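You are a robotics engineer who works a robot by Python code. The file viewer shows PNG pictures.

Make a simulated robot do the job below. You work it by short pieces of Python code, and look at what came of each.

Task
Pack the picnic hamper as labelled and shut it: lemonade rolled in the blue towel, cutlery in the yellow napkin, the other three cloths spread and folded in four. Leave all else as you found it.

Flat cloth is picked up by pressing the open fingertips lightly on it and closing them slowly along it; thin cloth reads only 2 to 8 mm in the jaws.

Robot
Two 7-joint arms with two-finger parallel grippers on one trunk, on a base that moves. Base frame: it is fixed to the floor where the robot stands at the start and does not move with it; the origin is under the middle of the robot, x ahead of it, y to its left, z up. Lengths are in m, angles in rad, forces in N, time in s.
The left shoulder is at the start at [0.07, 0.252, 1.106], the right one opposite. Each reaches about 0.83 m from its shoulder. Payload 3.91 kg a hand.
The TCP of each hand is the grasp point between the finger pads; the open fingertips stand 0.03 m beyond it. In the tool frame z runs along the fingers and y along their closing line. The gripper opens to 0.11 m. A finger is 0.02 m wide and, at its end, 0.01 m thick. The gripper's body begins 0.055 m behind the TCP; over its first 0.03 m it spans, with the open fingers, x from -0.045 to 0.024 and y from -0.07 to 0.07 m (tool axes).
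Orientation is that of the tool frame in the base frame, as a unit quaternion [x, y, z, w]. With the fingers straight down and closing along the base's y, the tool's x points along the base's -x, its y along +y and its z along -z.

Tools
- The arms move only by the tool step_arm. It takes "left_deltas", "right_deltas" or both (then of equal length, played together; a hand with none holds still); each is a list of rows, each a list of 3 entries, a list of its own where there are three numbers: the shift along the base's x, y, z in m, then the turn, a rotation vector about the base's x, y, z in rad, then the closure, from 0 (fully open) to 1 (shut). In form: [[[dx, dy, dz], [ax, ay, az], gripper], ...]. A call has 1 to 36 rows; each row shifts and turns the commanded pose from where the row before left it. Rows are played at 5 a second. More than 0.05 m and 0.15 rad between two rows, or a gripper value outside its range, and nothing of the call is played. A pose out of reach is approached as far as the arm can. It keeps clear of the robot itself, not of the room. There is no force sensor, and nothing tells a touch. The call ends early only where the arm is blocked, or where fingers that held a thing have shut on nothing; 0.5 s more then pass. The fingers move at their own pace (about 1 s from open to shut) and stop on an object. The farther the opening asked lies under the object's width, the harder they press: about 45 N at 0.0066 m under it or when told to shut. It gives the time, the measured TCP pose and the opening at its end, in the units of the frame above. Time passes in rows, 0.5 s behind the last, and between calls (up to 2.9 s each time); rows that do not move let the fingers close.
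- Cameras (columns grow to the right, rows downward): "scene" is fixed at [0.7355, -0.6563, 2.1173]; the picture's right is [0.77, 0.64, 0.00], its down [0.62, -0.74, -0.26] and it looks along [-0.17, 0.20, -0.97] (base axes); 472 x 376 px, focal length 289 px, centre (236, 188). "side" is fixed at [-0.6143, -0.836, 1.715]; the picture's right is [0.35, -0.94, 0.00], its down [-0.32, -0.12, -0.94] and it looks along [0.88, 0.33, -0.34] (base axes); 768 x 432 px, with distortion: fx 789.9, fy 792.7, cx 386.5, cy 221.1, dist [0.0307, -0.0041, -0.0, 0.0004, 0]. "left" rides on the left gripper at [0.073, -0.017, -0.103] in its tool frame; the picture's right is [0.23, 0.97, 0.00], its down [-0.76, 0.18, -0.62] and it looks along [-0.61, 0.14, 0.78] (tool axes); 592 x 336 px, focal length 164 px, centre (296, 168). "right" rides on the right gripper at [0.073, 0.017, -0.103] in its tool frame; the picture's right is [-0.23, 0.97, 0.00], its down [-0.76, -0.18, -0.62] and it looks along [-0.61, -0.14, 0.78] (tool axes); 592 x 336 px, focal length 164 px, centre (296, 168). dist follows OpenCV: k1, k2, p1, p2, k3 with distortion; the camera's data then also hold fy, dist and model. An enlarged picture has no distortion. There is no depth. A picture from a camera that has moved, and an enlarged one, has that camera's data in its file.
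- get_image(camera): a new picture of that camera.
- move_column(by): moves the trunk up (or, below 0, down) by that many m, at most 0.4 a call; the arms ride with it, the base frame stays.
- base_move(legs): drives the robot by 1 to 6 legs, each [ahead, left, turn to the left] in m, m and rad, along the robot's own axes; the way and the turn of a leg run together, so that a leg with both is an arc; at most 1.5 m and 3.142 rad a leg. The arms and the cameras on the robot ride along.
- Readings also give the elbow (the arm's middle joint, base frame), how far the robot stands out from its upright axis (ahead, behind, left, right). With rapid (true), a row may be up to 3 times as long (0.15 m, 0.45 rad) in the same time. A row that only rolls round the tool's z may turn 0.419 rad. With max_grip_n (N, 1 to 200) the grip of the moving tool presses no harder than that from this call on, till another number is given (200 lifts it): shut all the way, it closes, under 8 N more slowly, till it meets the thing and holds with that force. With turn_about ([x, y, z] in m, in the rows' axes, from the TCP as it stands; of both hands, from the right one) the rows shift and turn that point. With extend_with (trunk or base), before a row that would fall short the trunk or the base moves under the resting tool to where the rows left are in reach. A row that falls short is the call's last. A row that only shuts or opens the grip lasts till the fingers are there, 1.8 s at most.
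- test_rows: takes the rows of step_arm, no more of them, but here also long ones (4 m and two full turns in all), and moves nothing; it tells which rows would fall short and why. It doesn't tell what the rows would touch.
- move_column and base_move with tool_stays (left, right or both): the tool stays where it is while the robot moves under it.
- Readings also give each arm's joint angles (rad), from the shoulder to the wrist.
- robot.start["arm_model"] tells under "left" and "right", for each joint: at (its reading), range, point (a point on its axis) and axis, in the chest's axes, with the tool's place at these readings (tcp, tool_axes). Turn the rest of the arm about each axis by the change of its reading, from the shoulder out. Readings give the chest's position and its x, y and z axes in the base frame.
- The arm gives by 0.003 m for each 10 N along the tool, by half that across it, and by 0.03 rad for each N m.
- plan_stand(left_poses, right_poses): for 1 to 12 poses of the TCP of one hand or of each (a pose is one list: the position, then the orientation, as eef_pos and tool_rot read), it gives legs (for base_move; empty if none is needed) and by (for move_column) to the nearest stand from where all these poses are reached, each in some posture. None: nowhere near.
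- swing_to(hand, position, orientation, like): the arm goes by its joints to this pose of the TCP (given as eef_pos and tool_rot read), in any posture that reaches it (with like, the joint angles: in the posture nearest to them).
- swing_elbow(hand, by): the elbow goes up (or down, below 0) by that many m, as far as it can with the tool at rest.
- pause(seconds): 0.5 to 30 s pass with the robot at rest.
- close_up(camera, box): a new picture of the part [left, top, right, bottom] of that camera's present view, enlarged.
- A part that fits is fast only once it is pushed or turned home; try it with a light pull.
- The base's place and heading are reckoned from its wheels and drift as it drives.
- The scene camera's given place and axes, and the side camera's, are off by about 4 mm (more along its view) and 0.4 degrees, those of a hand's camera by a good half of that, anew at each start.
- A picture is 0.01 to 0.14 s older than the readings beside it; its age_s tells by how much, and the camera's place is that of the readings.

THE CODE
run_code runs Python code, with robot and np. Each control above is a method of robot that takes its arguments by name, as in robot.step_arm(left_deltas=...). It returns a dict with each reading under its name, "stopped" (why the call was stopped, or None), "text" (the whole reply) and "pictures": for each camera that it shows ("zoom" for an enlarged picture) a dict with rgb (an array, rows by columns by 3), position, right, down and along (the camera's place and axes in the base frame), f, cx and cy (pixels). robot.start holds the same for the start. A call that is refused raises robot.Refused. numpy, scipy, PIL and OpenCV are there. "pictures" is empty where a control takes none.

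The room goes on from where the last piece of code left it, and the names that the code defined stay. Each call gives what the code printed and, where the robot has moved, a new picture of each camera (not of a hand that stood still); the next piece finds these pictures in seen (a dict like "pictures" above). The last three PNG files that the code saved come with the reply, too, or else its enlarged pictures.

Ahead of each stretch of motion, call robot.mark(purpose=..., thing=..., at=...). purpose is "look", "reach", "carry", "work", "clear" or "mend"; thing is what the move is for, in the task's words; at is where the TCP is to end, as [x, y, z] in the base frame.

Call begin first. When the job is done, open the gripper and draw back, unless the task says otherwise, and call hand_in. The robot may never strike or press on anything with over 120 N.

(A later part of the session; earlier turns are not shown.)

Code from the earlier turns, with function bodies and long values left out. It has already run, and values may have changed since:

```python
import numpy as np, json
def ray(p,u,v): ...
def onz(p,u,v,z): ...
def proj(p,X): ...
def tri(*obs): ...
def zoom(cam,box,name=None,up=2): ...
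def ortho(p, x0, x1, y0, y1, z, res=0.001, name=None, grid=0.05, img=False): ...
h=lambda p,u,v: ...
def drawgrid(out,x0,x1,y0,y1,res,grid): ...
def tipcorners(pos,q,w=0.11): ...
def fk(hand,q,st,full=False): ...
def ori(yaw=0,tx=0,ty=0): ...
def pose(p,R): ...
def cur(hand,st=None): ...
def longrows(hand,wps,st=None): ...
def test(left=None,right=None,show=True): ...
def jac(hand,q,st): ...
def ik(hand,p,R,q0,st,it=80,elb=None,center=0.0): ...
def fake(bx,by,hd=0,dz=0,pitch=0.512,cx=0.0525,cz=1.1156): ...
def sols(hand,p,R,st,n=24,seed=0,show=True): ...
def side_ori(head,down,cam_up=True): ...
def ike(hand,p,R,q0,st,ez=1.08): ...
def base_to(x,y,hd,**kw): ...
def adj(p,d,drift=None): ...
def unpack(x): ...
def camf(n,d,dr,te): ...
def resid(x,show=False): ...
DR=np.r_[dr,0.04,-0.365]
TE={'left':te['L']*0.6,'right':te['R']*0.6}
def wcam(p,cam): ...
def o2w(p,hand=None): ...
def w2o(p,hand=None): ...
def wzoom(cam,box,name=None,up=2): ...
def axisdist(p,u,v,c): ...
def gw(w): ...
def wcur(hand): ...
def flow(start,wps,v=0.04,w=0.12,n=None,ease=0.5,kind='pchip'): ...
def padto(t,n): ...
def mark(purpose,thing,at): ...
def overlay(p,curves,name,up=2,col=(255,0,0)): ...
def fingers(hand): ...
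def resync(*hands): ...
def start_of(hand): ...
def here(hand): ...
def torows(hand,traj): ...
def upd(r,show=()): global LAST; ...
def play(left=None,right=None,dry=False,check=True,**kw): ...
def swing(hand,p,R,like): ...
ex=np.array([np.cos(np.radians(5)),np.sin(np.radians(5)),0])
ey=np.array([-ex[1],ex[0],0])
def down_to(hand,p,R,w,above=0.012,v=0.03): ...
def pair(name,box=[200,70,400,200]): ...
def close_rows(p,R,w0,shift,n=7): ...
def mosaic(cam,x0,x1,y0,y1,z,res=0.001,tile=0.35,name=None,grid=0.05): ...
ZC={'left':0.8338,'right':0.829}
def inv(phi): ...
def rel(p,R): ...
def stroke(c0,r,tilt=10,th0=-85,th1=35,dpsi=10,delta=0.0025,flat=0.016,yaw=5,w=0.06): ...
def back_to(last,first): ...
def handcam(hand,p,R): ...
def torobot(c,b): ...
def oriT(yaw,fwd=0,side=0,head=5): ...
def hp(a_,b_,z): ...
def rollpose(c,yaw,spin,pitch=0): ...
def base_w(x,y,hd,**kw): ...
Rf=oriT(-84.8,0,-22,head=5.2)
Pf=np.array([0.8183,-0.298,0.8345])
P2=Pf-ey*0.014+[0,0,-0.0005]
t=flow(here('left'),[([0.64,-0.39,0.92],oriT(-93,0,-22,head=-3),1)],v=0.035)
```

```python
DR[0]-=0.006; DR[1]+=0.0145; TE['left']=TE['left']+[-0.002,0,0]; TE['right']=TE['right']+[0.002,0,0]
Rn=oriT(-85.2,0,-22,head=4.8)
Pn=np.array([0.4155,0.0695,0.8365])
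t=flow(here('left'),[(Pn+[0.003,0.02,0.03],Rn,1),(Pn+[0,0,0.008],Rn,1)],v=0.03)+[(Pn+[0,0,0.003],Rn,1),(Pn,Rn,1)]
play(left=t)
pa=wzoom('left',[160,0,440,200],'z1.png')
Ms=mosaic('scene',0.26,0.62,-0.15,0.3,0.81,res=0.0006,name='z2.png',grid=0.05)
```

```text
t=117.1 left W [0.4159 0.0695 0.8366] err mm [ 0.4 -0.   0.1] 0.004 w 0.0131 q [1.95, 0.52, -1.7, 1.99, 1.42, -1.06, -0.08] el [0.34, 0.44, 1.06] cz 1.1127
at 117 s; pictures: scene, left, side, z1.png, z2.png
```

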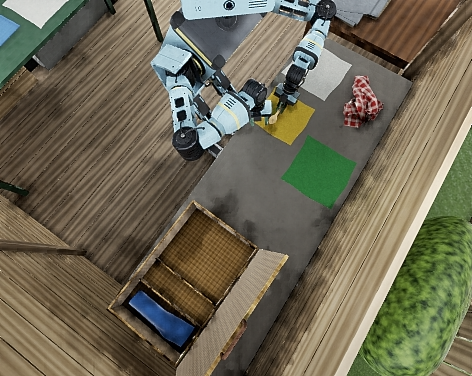

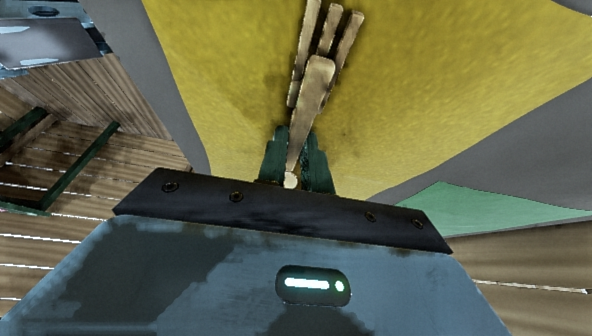

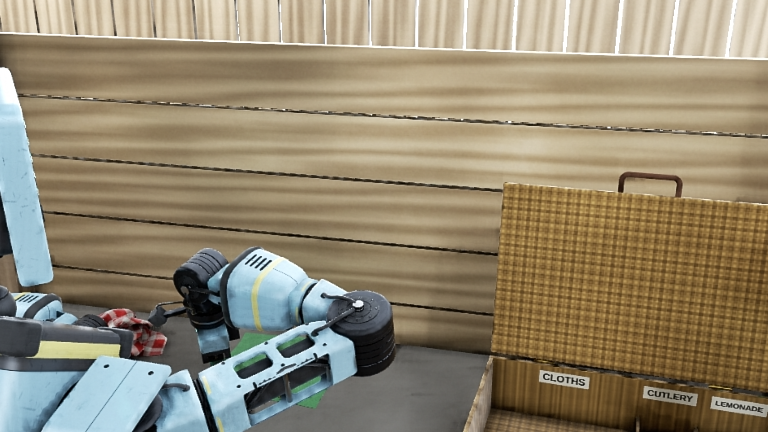

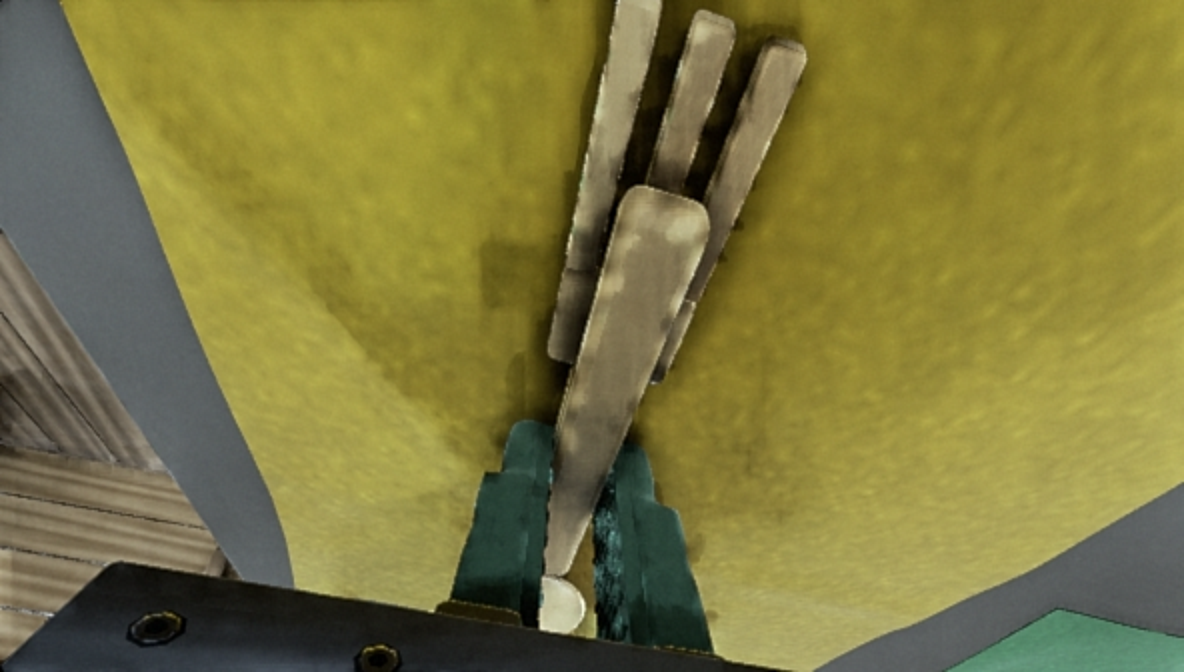

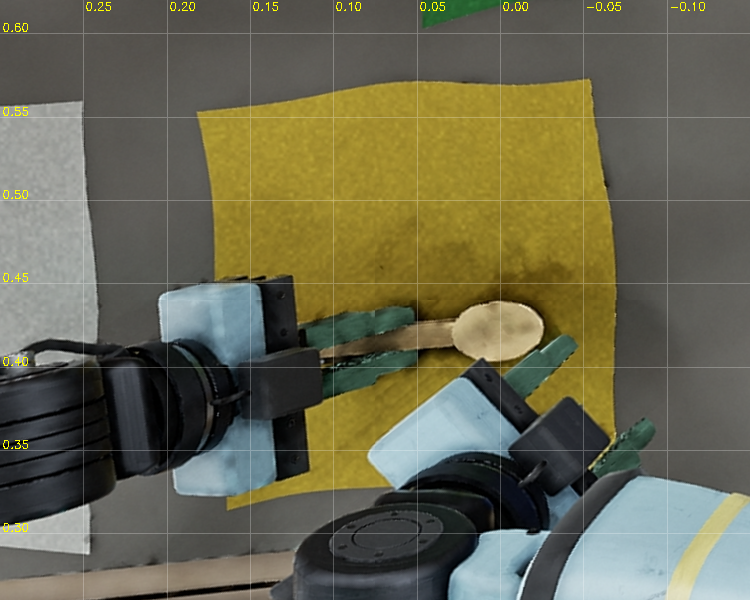

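```python
def tip2tcp(tip,R): return np.array(tip,float)-R.apply([0,0,0.03])
W0=0.032; Rv=ori(-85.2)
pL=np.array([0.3175,0.143,0.8335])+ex*(0.006+W0/2); pR=np.array([0.332,-0.043,0.833])+ex*(0.006+W0/2)
t=[(Pn,Rn,gw(0.02)),(Pn,Rn,gw(0.026)),(Pn,Rn,gw(0.026)),(Pn+[0,0.004,0.012],Rn,gw(0.026))]
t+=flow(t[-1],[(Pn+[-0.005,0.02,0.04],Rn,gw(0.028)),(pL+[0,0,0.03],Rv,gw(W0))],v=0.025,w=0.1)
tr_=flow(here('right'),[(pR+[0.01,-0.03,0.09],ori(-80),gw(0.04)),(pR+[0,0,0.03],Rv,gw(W0))],n=len(t))
mark('reach','yellow napkin',pL)
play(left=t,right=tr_)
Ml=mosaic('left',0.28,0.46,0.04,0.22,0.803,res=0.0003,tile=0.2,grid=0.01,name='z1.png')
Mr=mosaic('right',0.28,0.46,-0.12,0.06,0.803,res=0.0003,tile=0.2,grid=0.01,name='z2.png')
```

```text
t=120.5 left W [0.339  0.1457 0.8633] err mm [-0.4  0.8 -0.2] 0.004 w 0.0322 q [2.14, 0.56, -1.8, 2.27, 1.47, -1.38, 0.16] el [0.34, 0.45, 1.11] cz 1.113
t=120.5 right W [ 0.3546 -0.041   0.863 ] err mm [0.7 0.1 0. ] 0.002 w 0.0313 q [2.09, 0.51, -1.77, 2.25, -1.69, 1.42, 0.17] el [0.4, -0.34, 1.1] cz 1.113
at 120 s; pictures: scene, right, left, side, z1.png, z2.png
```

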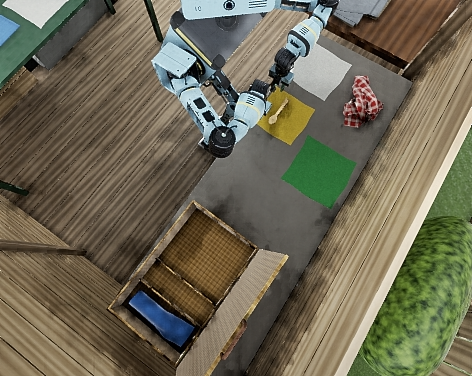

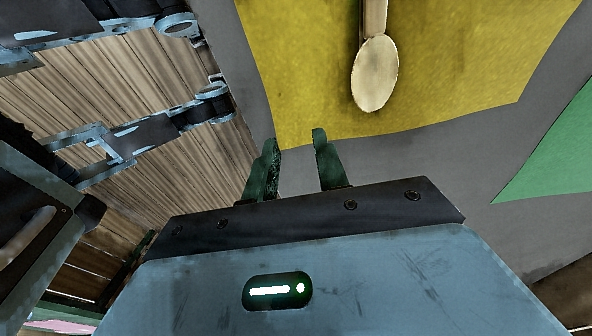

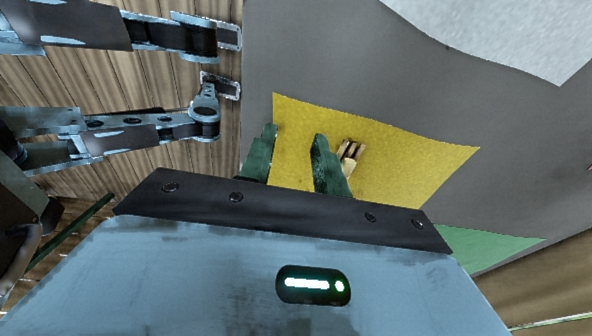

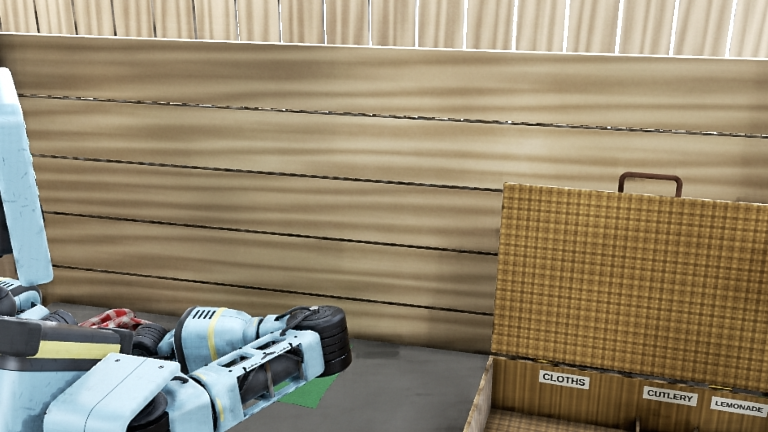

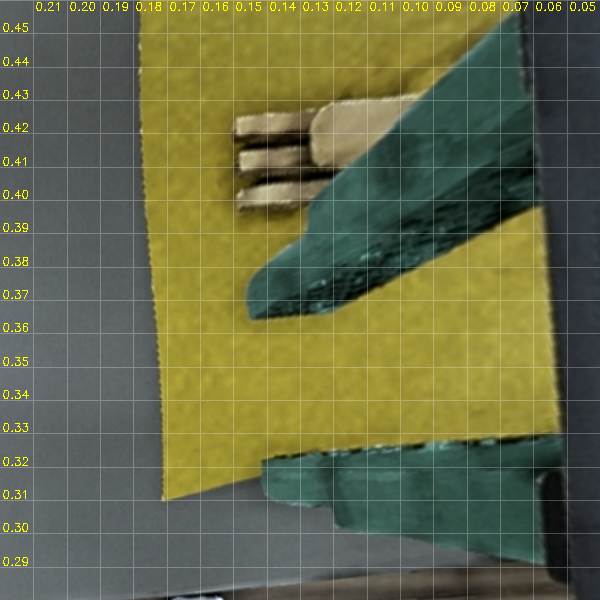

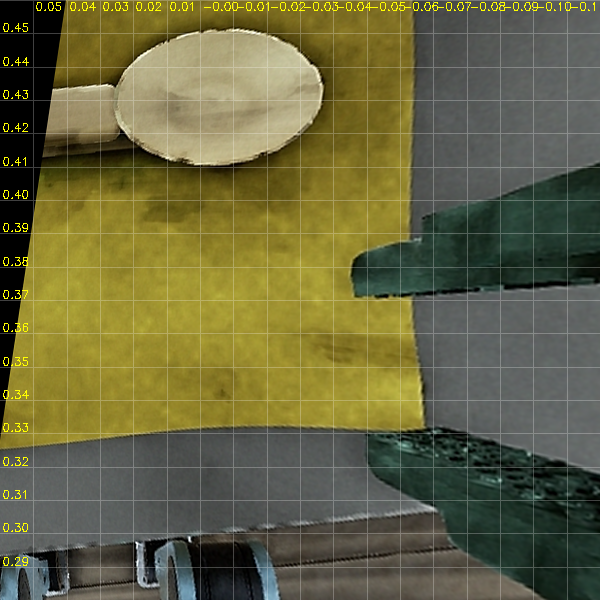

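```python
pL=np.array([0.3165,0.143,0.8315])+ex*(0.006+W0/2); pR=np.array([0.3315,-0.043,0.831])+ex*(0.006+W0/2)
play(left=down_to('left',pL,Rv,W0),right=down_to('right',pR,Rv,W0))
pa,pb=pair('z1.png',[240,85,360,170])
```

```text
t=121.3 left W [0.3377 0.1453 0.8337] err mm [-0.7  0.4  2.2] 0.007 w 0.0322 q [2.08, 0.55, -1.84, 2.25, 1.39, -1.36, 0.17] el [0.34, 0.45, 1.09] cz 1.1125
t=121.3 right W [ 0.3539 -0.0407  0.8329] err mm [0.5 0.4 1.9] 0.002 w 0.0313 q [2.05, 0.5, -1.83, 2.23, -1.77, 1.37, 0.18] el [0.4, -0.34, 1.08] cz 1.1125
at 121 s; pictures: scene, right, left, side, z1.png
```

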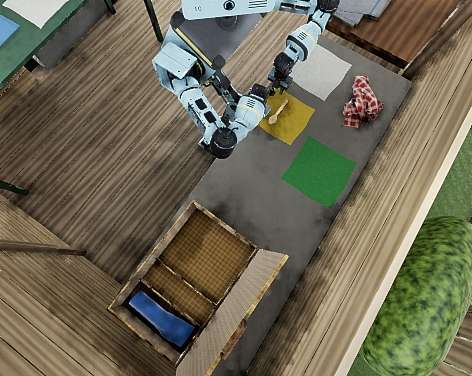

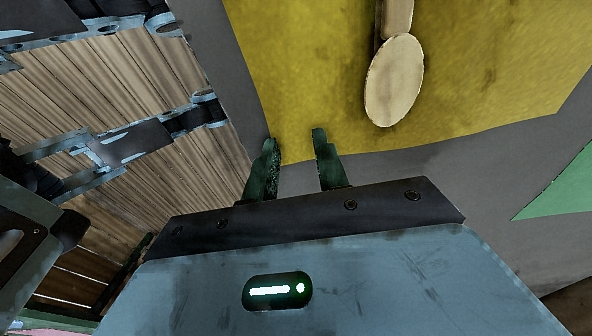

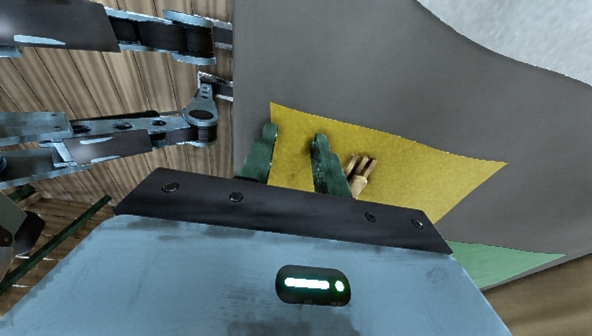

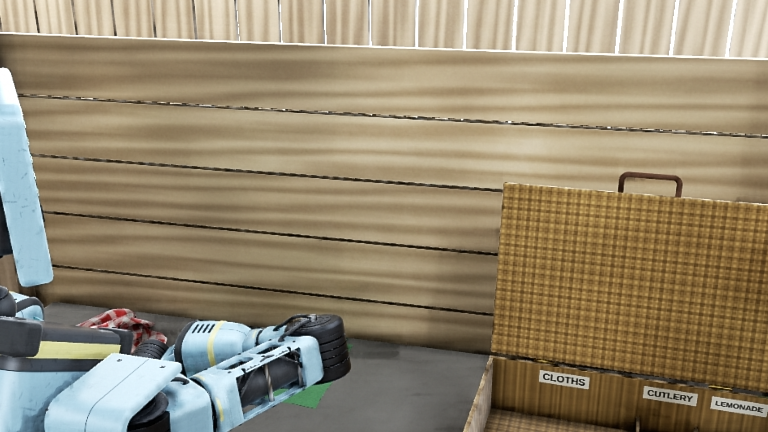

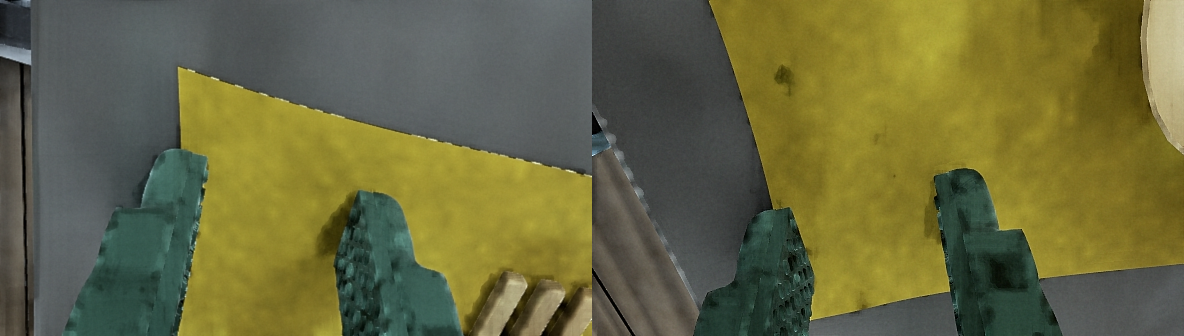

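```python
def close_rows(p,R,w0,shift,n=5):
    t=[]; ws=[w0+(0.014-w0)*i/n for i in range(0,n+1)]
    for i in range(1,n+1): t.append((p+shift*(w0-ws[i-1])/w0,R,gw(ws[i])))
    t+=[(p+shift*(w0-0.014)/w0,R,1.0),(p+shift*0.8,R,1.0),(p+shift*0.85,R,1.0)]
    return t
mark('work','yellow napkin',pL+ex*0.08)
play(left=close_rows(pL,Rv,W0,ex*W0/2),right=close_rows(pR,Rv,W0,ex*W0/2),max_grip_n=35)
pa,pb=pair('z1.png',[240,85,360,170])
```

```text
t=123.5 left W [0.3512 0.1457 0.8337] err mm [-0.8 -0.4  2.2] 0.006 w 0.0018 q [2.08, 0.55, -1.84, 2.21, 1.41, -1.35, 0.11] el [0.34, 0.45, 1.09] cz 1.1124
t=123.5 right W [ 0.3667 -0.039   0.833 ] err mm [-0.3  0.9  2. ] 0.007 w 0.002 q [2.05, 0.51, -1.82, 2.19, -1.76, 1.37, 0.13] el [0.4, -0.34, 1.08] cz 1.1124
at 124 s; pictures: scene, right, left, side, z1.png
```

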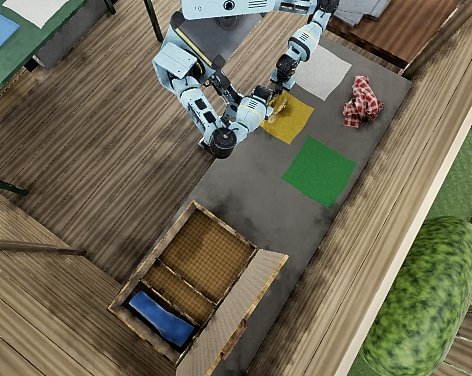

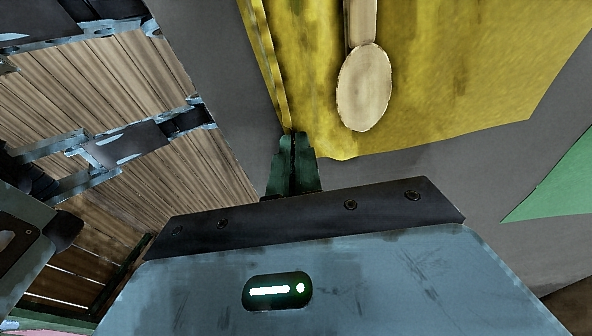

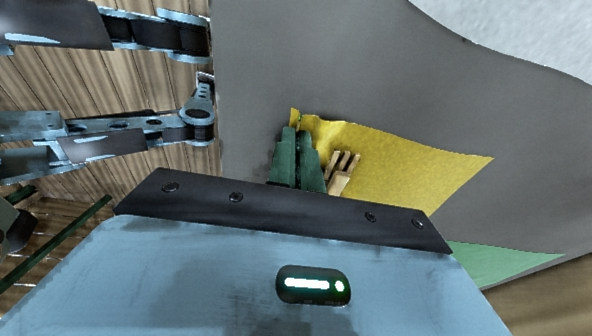

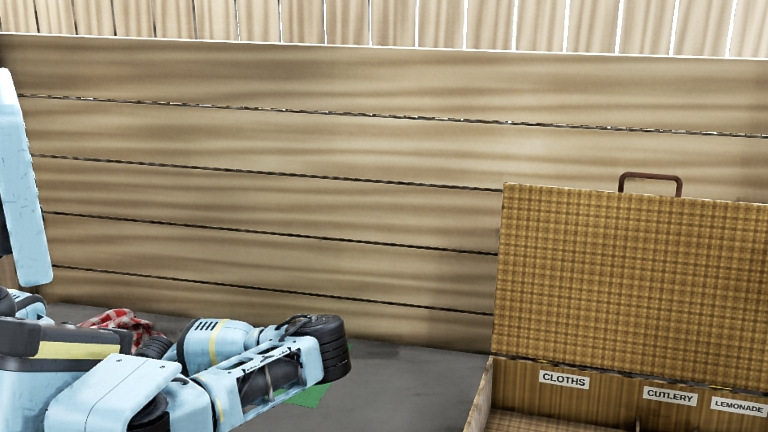

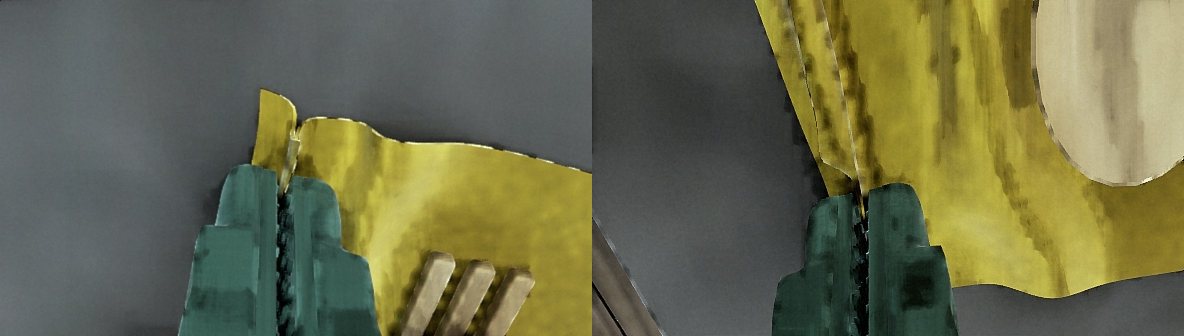

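```python
def tippath(hand,pts,s0,yaw=-85.2,head=4.8,side=0,g=1.0,zc=None):
    "pts: (s, height over the cloth, forward lean deg[, grip]); s0: present s of the fingertips"
    p,R,_=here(hand); tip=p+R.apply([0,0,0.03]); e_=np.array([np.cos(np.radians(head)),np.sin(np.radians(head)),0]); out=[]
    for q in pts:
        Q=oriT(yaw,q[2],side,head); T=tip+e_*(q[0]-s0); T[2]=(zc or ZC[hand])-0.03+q[1]
        out.append((tip2tcp(T,Q),Q,q[3] if len(q)>3 else g))
    return out
P=[(-0.058,0.007,0),(-0.055,0.018,-2),(-0.048,0.030,-6),(-0.036,0.040,-11),(-0.021,0.045,-16),(-0.005,0.047,-22),(0.008,0.042,-28),(0.017,0.033,-33),(0.023,0.026,-36),(0.025,0.023,-37)]
play(left=tippath('left',P,-0.058),right=tippath('right',P,-0.058))
pa=wzoom('left',[200,60,400,190],'z1.png'); pb=wzoom('right',[160,0,440,200],'z2.png')
```

```text
t=126.0 left W [0.452  0.1547 0.8507] err mm [-0.7  0.2 -0. ] 0.007 w 0.002 q [1.98, 0.35, -1.71, 1.33, 2.05, -1.73, -0.58] el [0.36, 0.39, 1.06] cz 1.1134
t=126.0 right W [ 0.4683 -0.0307  0.8507] err mm [0.6 0.8 0.8] 0.005 w 0.0018 q [1.96, 0.3, -1.7, 1.29, -1.1, 1.74, -0.58] el [0.42, -0.27, 1.06] cz 1.1134
at 126 s; pictures: scene, right, left, side, z1.png, z2.png
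```

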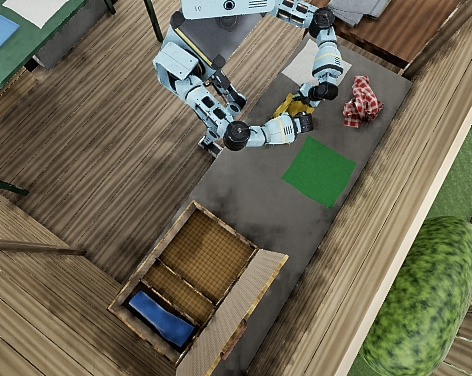

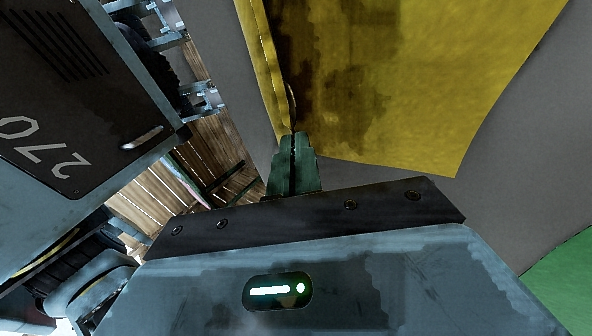

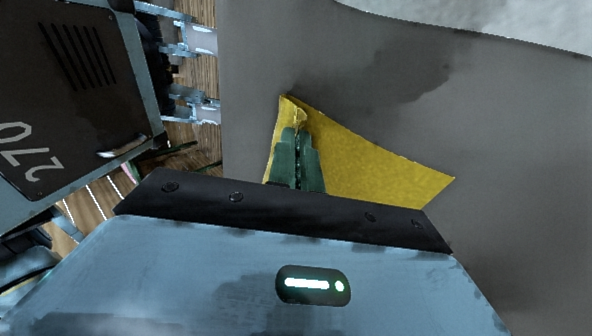

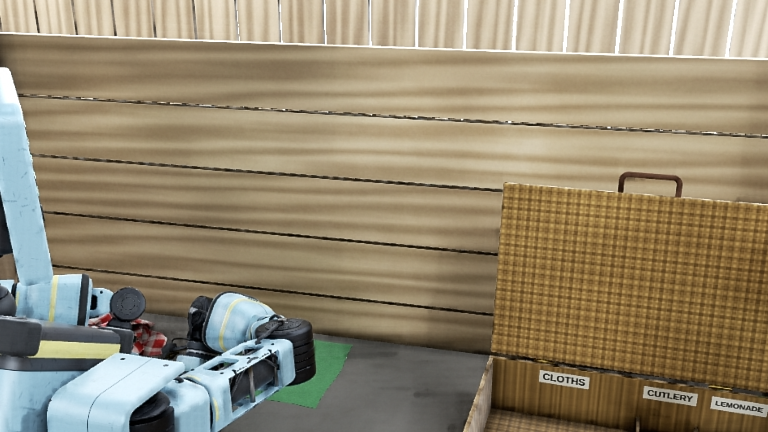

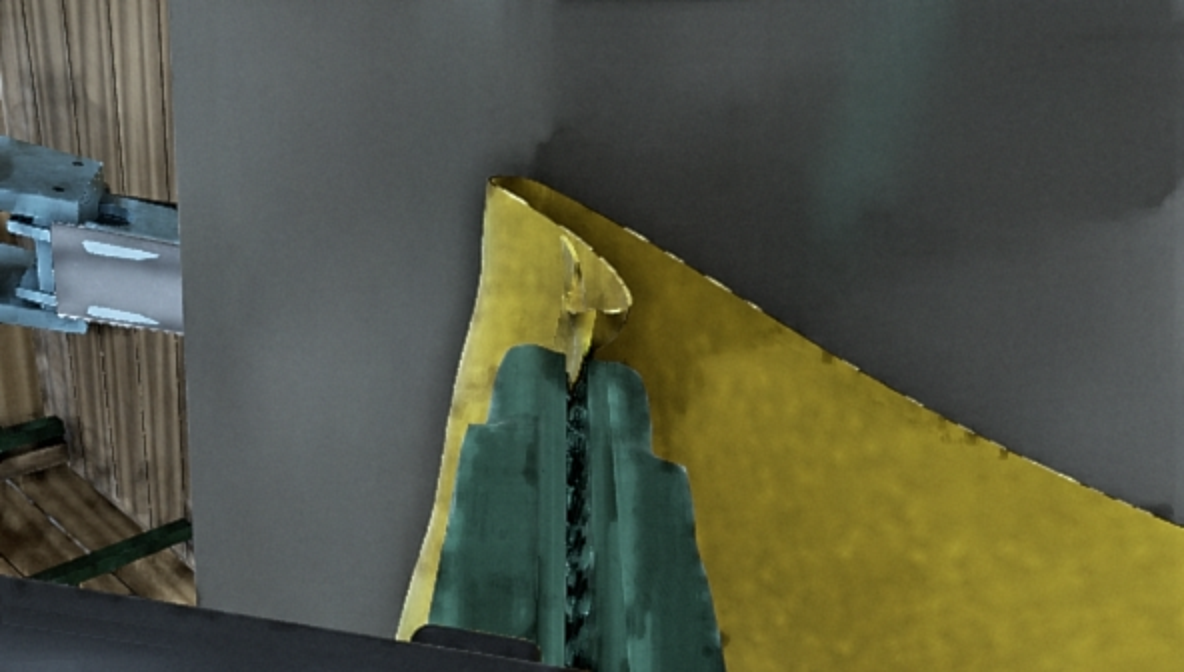

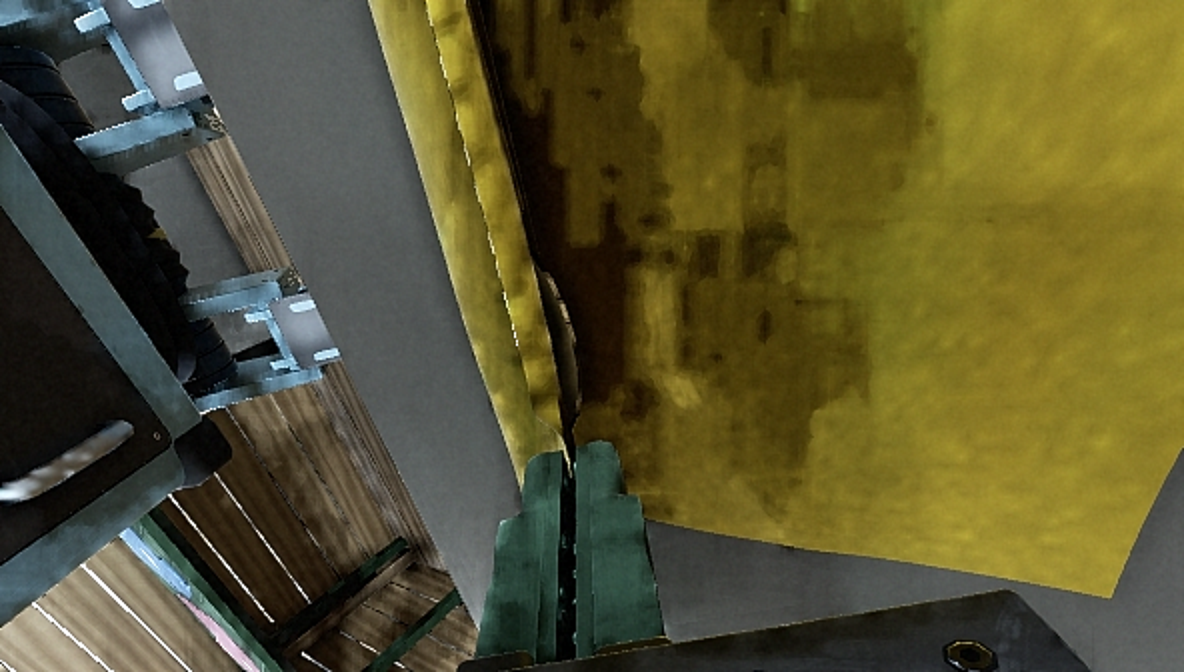

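```python
def release(hand,w=0.016,back=0.03):
    p,R,_=here(hand); z_=R.apply([0,0,1])
    return [(p,R,gw(w)),(p,R,gw(w)),(p-z_*0.003,R,gw(w)),(p-z_*back*0.4,R,gw(w)),(p-z_*back,R,gw(w))]
pL=np.array([0.554,0.160,0.8315])-ex*(0.006+W0/2); pR=np.array([0.570,-0.024,0.831])-ex*(0.006+W0/2)
tl_=release('left'); tr_=release('right')
tl_+=flow(tl_[-1],[(pL+[0,0,0.035],Rv,gw(W0))],n=6); tr_+=flow(tr_[-1],[(pR+[0,0,0.035],Rv,gw(W0))],n=6)
mark('reach','yellow napkin',pL)
play(left=tl_,right=tr_)
Ml=mosaic('left',0.36,0.62,0.02,0.24,0.803,res=0.0004,tile=0.3,grid=0.01,name='z1.png')
Mr=mosaic('right',0.36,0.62,-0.12,0.1,0.803,res=0.0004,tile=0.3,grid=0.01,name='z2.png')
Ms=mosaic('scene',0.33,0.62,-0.12,0.24,0.81,res=0.0005,name='z3.png',grid=0.05)
```

```text
t=129.2 left W [0.532  0.1589 0.8671] err mm [-0.1  0.8  0.6] 0.007 w 0.0329 q [2.13, 0.41, -1.77, 1.53, 1.62, -1.39, -0.44] el [0.36, 0.4, 1.11] cz 1.1131
t=129.2 right W [ 0.5492 -0.0255  0.8663] err mm [1.1 0.4 0.3] 0.003 w 0.0328 q [2.1, 0.38, -1.75, 1.51, -1.54, 1.4, -0.45] el [0.41, -0.3, 1.1] cz 1.1131
at 129 s; pictures: scene, right, left, side, z1.png, z2.png, z3.png
```

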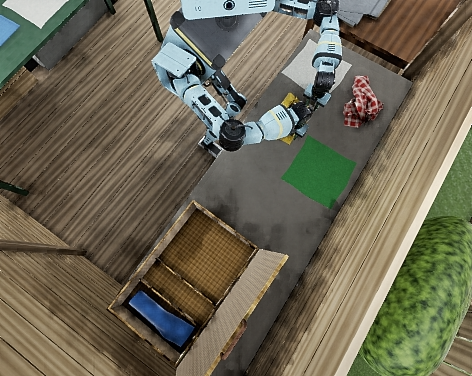

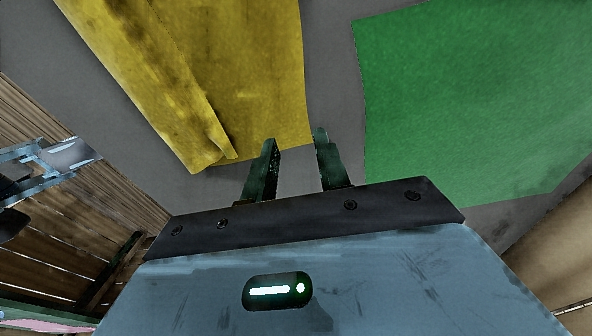

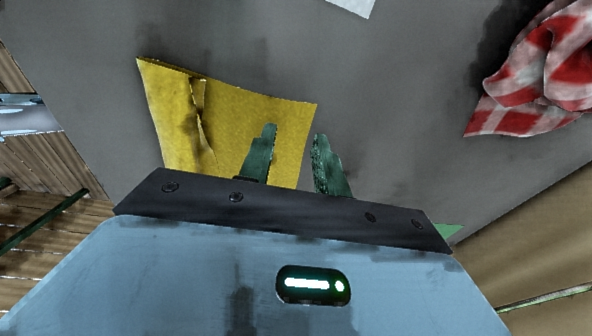

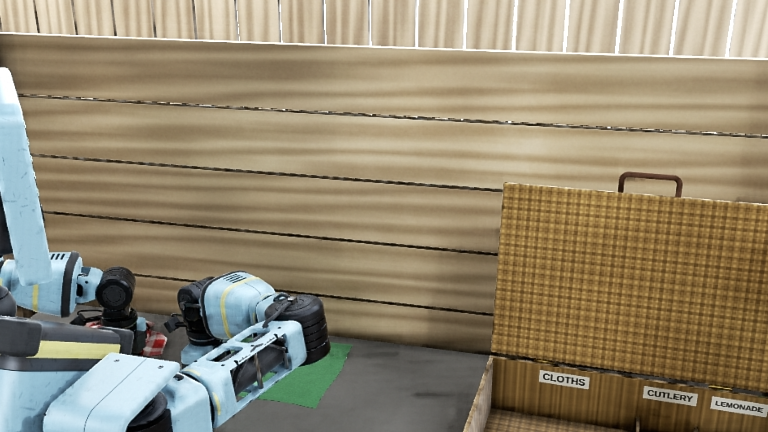

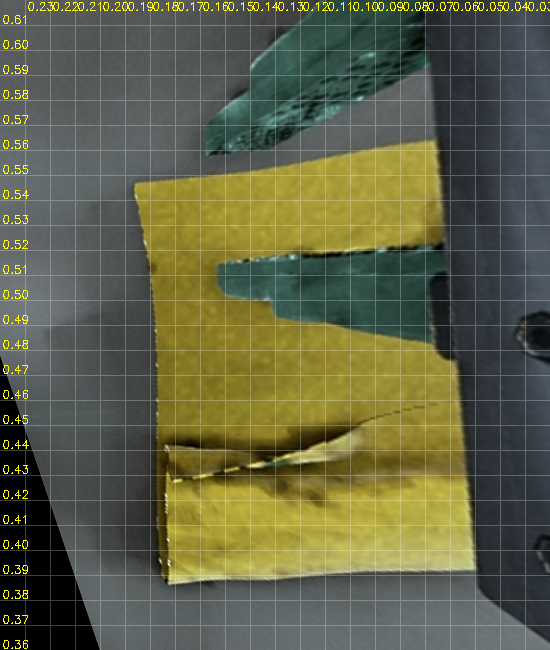

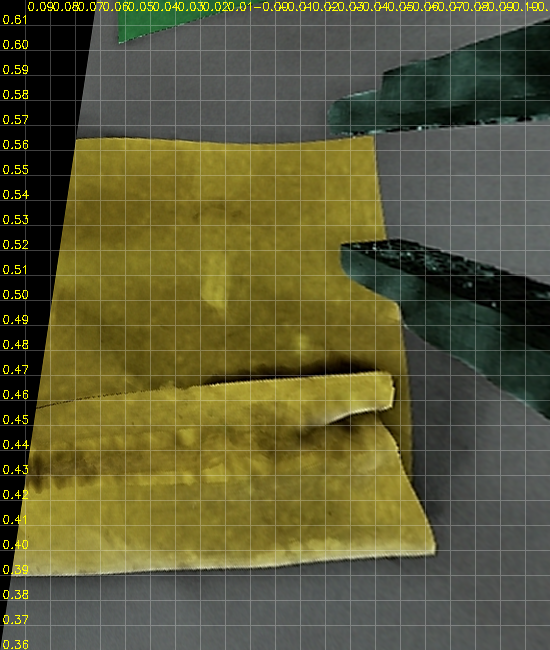

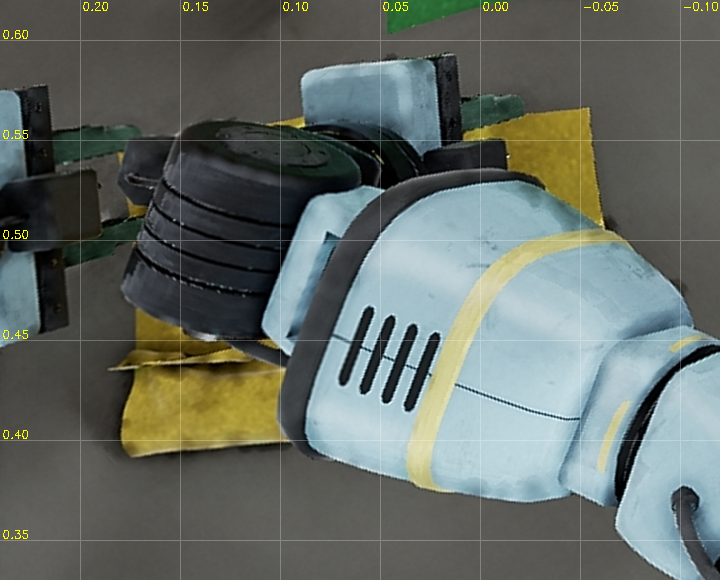

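```python
pL=np.array([0.5495,0.160,0.8315])-ex*(0.006+W0/2); pR=np.array([0.564,-0.025,0.831])-ex*(0.006+W0/2)
play(left=down_to('left',pL,Rv,W0),right=down_to('right',pR,Rv,W0))
pa,pb=pair('z1.png',[240,85,360,170])
```

```text
t=130.9 left W [0.5274 0.1582 0.834 ] err mm [-0.2  0.1  2.5] 0.007 w 0.0328 q [2.09, 0.4, -1.81, 1.54, 1.58, -1.32, -0.43] el [0.36, 0.4, 1.1] cz 1.1121
t=130.9 right W [ 0.543  -0.0263  0.8315] err mm [0.9 0.6 0.5] 0.005 w 0.0329 q [2.05, 0.38, -1.78, 1.52, -1.59, 1.35, -0.43] el [0.41, -0.3, 1.08] cz 1.1121
at 131 s; pictures: scene, right, left, side, z1.png
```

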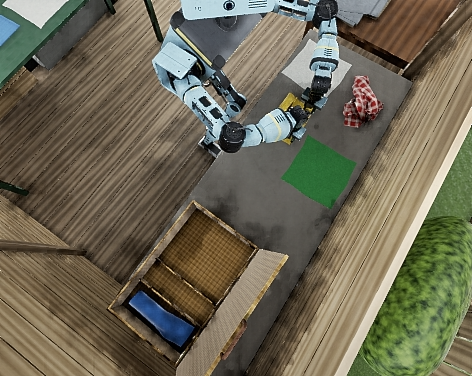

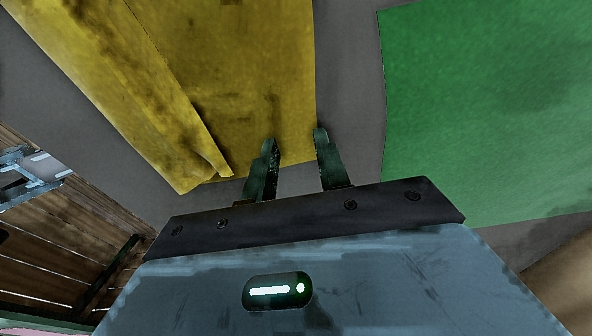

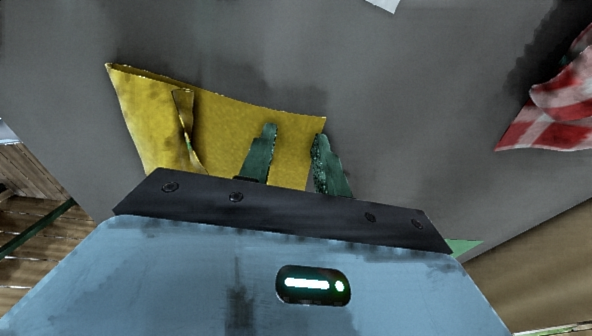

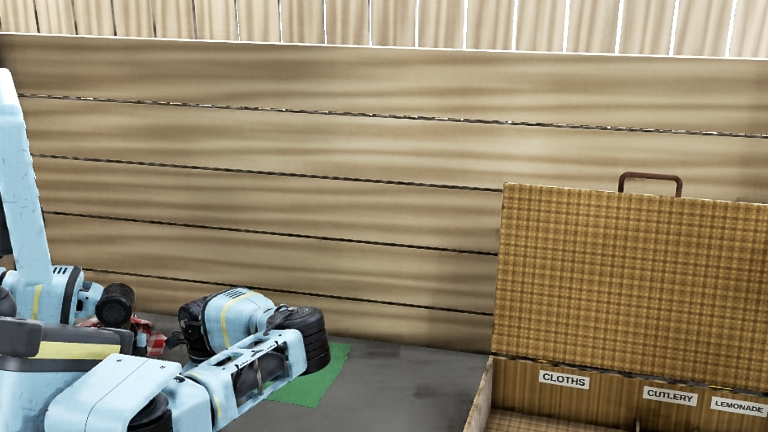

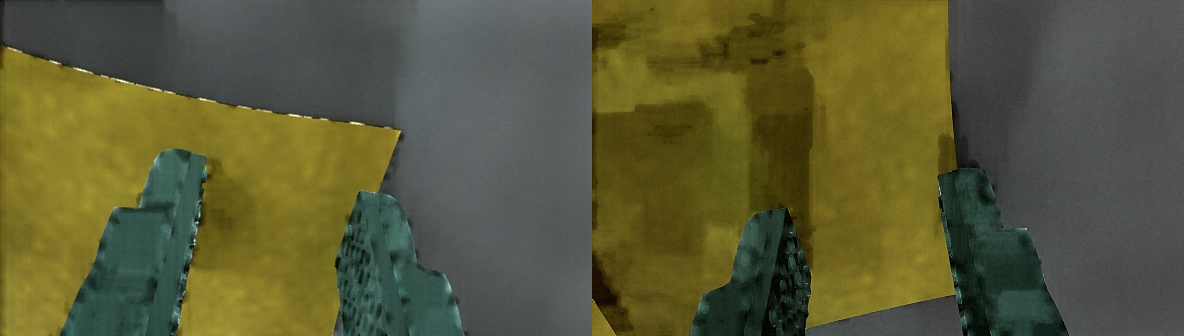

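```python
pR[2]=0.829
mark('work','yellow napkin',pL-ex*0.17)
play(left=[(pL,Rv,gw(W0))]+close_rows(pL,Rv,W0,-ex*W0/2),right=[(pR,Rv,gw(W0))]+close_rows(pR,Rv,W0,-ex*W0/2))
pa,pb=pair('z1.png',[240,85,360,170])
ZC['right']=0.832
P=[(0.103,0.008,0),(0.099,0.024,0),(0.090,0.044,2),(0.075,0.063,4),(0.055,0.078,6),(0.031,0.086,8),(0.007,0.086,10),(-0.015,0.079,12),(-0.034,0.064,14),(-0.046,0.045,16),(-0.051,0.027,18),(-0.051,0.014,20),(-0.05,0.009,20)]
tl_=tippath('left',P,0.104); tr_=tippath('right',P,0.104); play(left=tl_,right=tr_,dry=True)
```

```text
t=133.1 left W [0.5149 0.1567 0.8342] err mm [ 0.8 -0.2  2.7] 0.004 w 0.0018 q [2.09, 0.42, -1.81, 1.59, 1.57, -1.33, -0.39] el [0.36, 0.41, 1.1] cz 1.1121
t=133.1 right W [ 0.5297 -0.0275  0.8315] err mm [1.1 0.6 2.5] 0.008 w 0.0018 q [2.05, 0.4, -1.78, 1.58, -1.61, 1.35, -0.39] el [0.41, -0.3, 1.09] cz 1.1121
13 rows: every row is in reach
at 134 s; pictures: scene, right, left, side, z1.png
```

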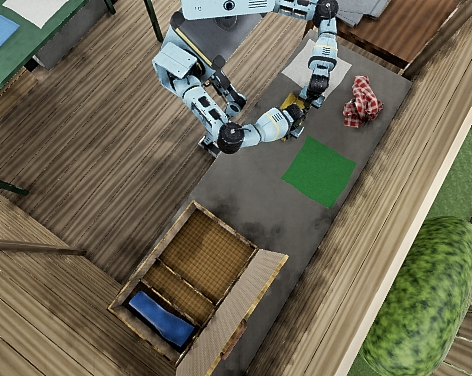

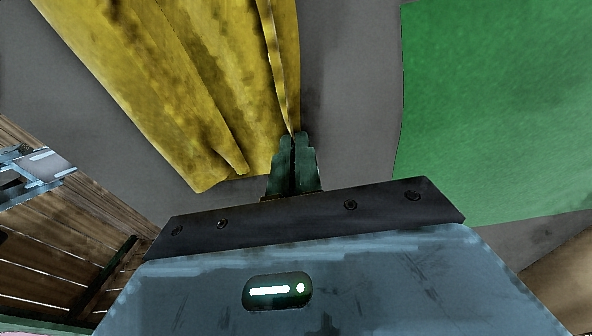

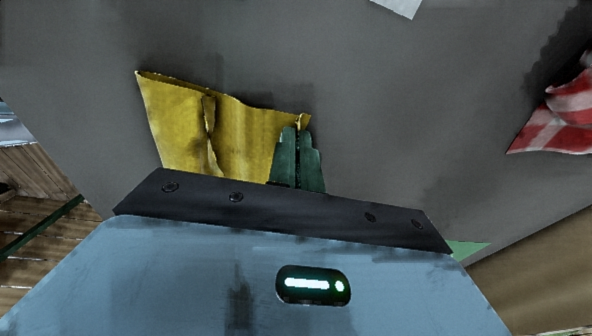

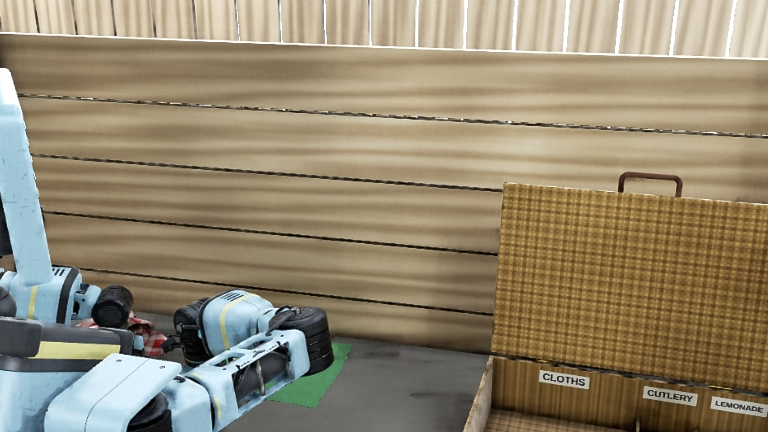

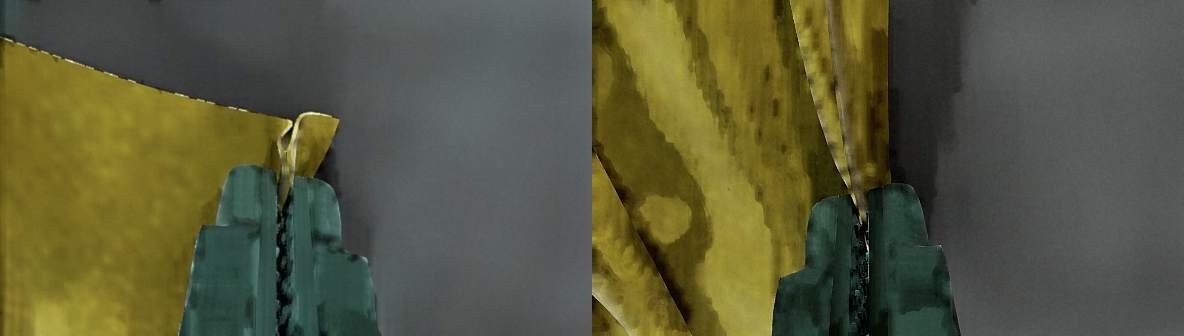

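```python
play(left=tl_,right=tr_)
pa=wzoom('left',[200,40,420,190],'z1.png'); pb=wzoom('right',[160,0,480,200],'z2.png')
Ms=mosaic('scene',0.3,0.55,-0.12,0.24,0.815,res=0.0005,name='z3.png',grid=0.02)
```

```text
t=136.9 left W [0.3494 0.1436 0.8408] err mm [-1.   0.5 -0.1] 0.005 w 0.0018 q [2.15, 0.48, -1.95, 2.4, 1.02, -1.44, 0.45] el [0.35, 0.43, 1.11] cz 1.1128
t=136.9 right W [ 0.3654 -0.0419  0.839 ] err mm [ 0.5 -0.  -0.1] 0.002 w 0.0018 q [2.1, 0.45, -1.94, 2.38, -2.15, 1.45, 0.44] el [0.41, -0.32, 1.1] cz 1.1128
at 137 s; pictures: scene, right, left, side, z1.png, z2.png, z3.png
```

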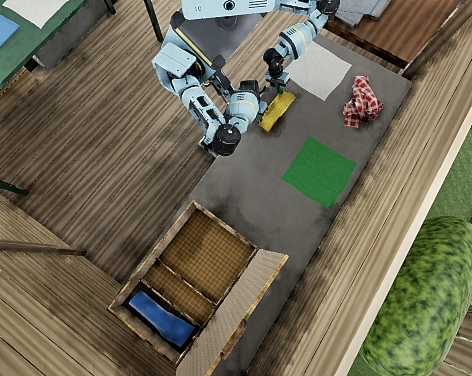

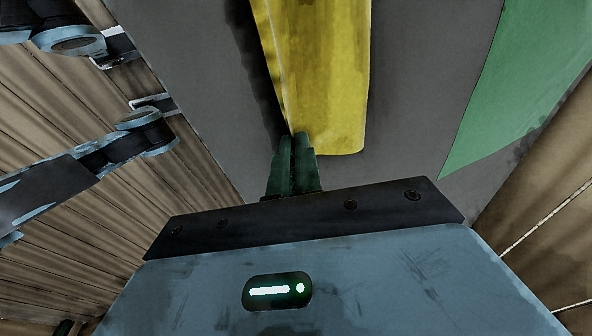

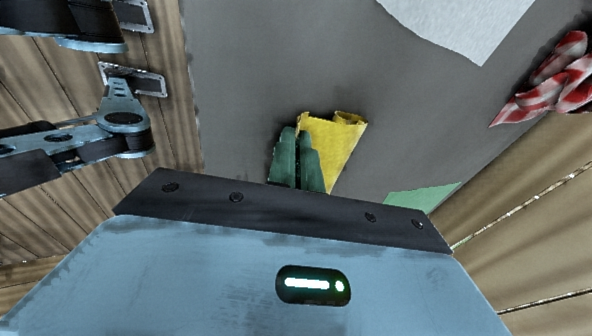

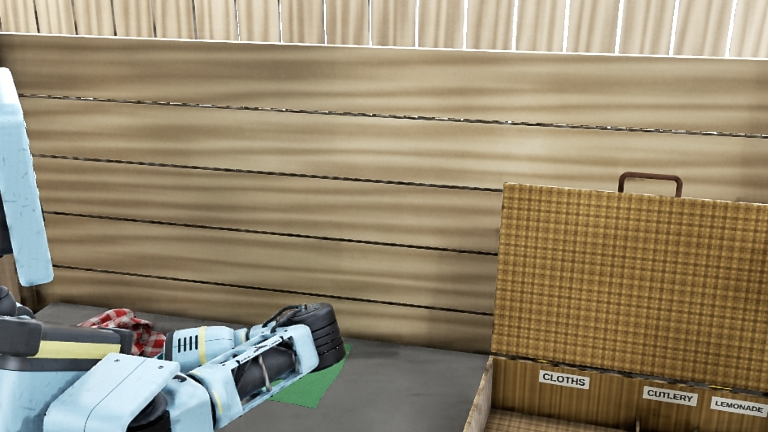

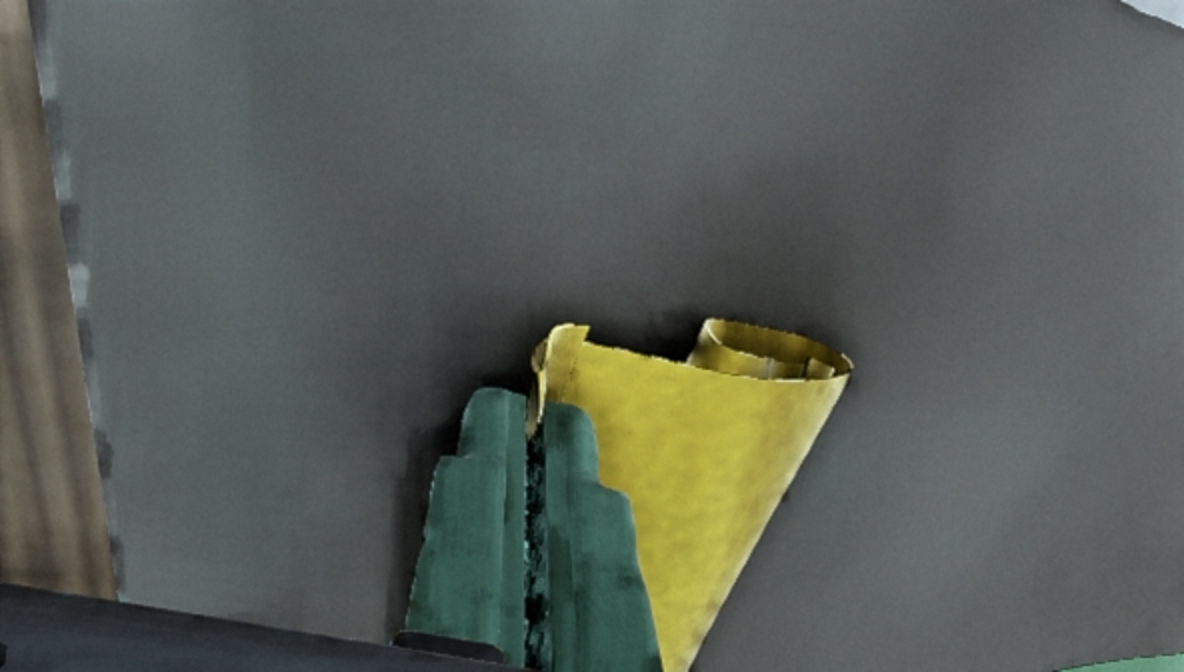

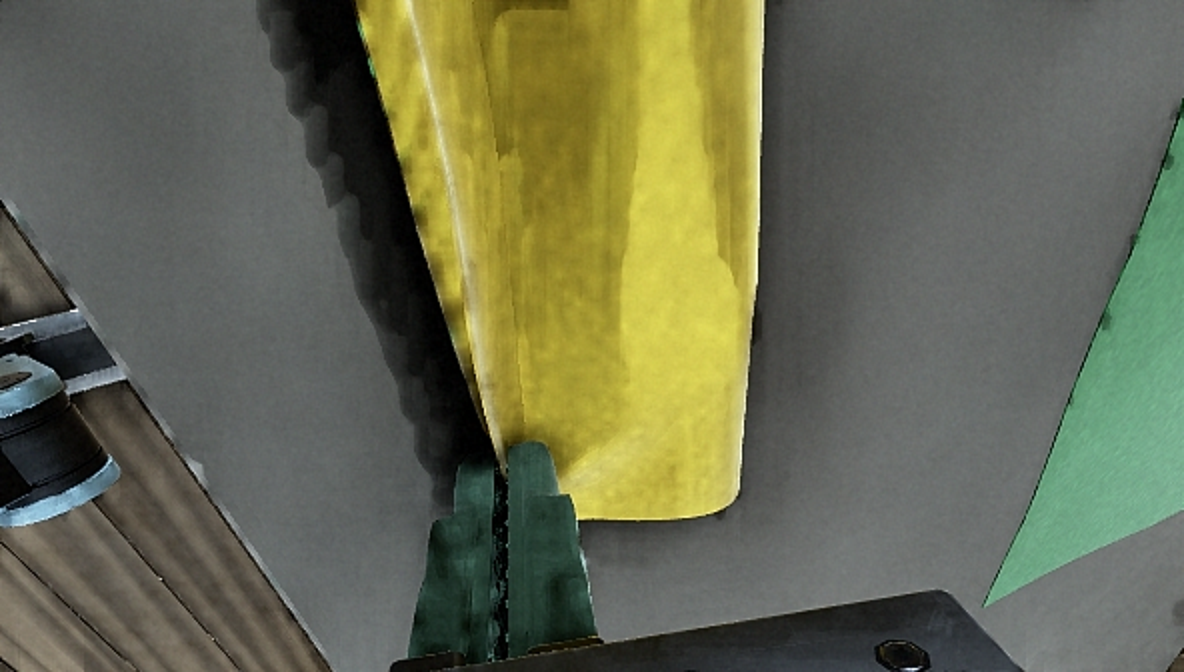

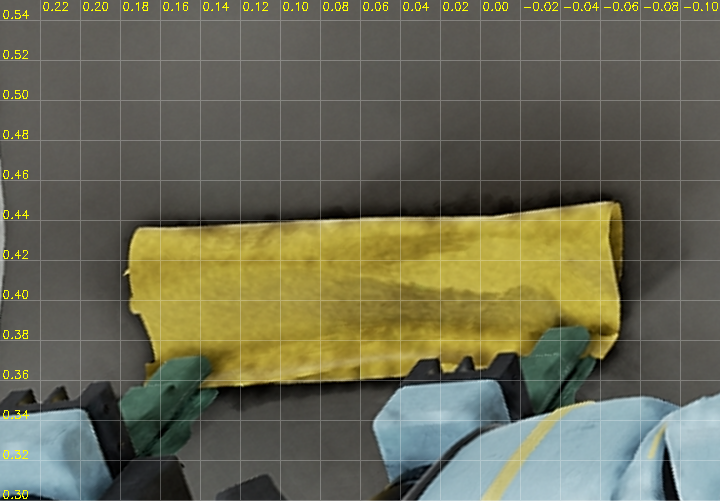

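```python
def release(hand,w=0.014,back=0.03,up=0.002):
    p,R,_=here(hand); z_=R.apply([0,0,1]); u=np.array([0,0,up])
    return [(p,R,gw(w)),(p+u,R,gw(w)),(p+u-z_*0.003,R,gw(w)),(p+u-z_*back*0.4,R,gw(w)),(p+u-z_*back,R,gw(w))]
tl_=release('left'); tr_=release('right')
tl_+=flow(tl_[-1],[([0.40,0.29,0.94],Rv,gw(0.032))],n=7)
tr_+=flow(tr_[-1],[([0.405,0.05,0.895],Rv,gw(0.065))],n=7)
mark('reach','cutlery in the yellow napkin',[0.417,0.055,0.836])
play(left=tl_,right=tr_)
Mr=mosaic('right',0.30,0.50,-0.09,0.2,0.815,res=0.0004,tile=0.3,grid=0.01,name='z2.png')
pa=wzoom('left',[220,110,380,200],'z1.png')
Ms=mosaic('scene',0.3,0.55,-0.12,0.24,0.815,res=0.0005,name='z3.png',grid=0.02)
```

```text
t=140.6 left W [0.3992 0.2909 0.9401] err mm [-0.8  0.9  0.1] 0.005 w 0.0328 q [2.4, 0.96, -1.85, 2.15, 1.71, -1.46, -0.4] el [0.24, 0.55, 1.16] cz 1.1124
t=140.6 right W [0.4055 0.0501 0.8953] err mm [0.5 0.1 0.3] 0.005 w 0.0648 q [2.15, 0.25, -1.7, 1.89, -1.55, 1.44, 0.06] el [0.42, -0.25, 1.12] cz 1.1124
at 141 s; pictures: scene, right, left, side, z2.png, z1.png, z3.png
```

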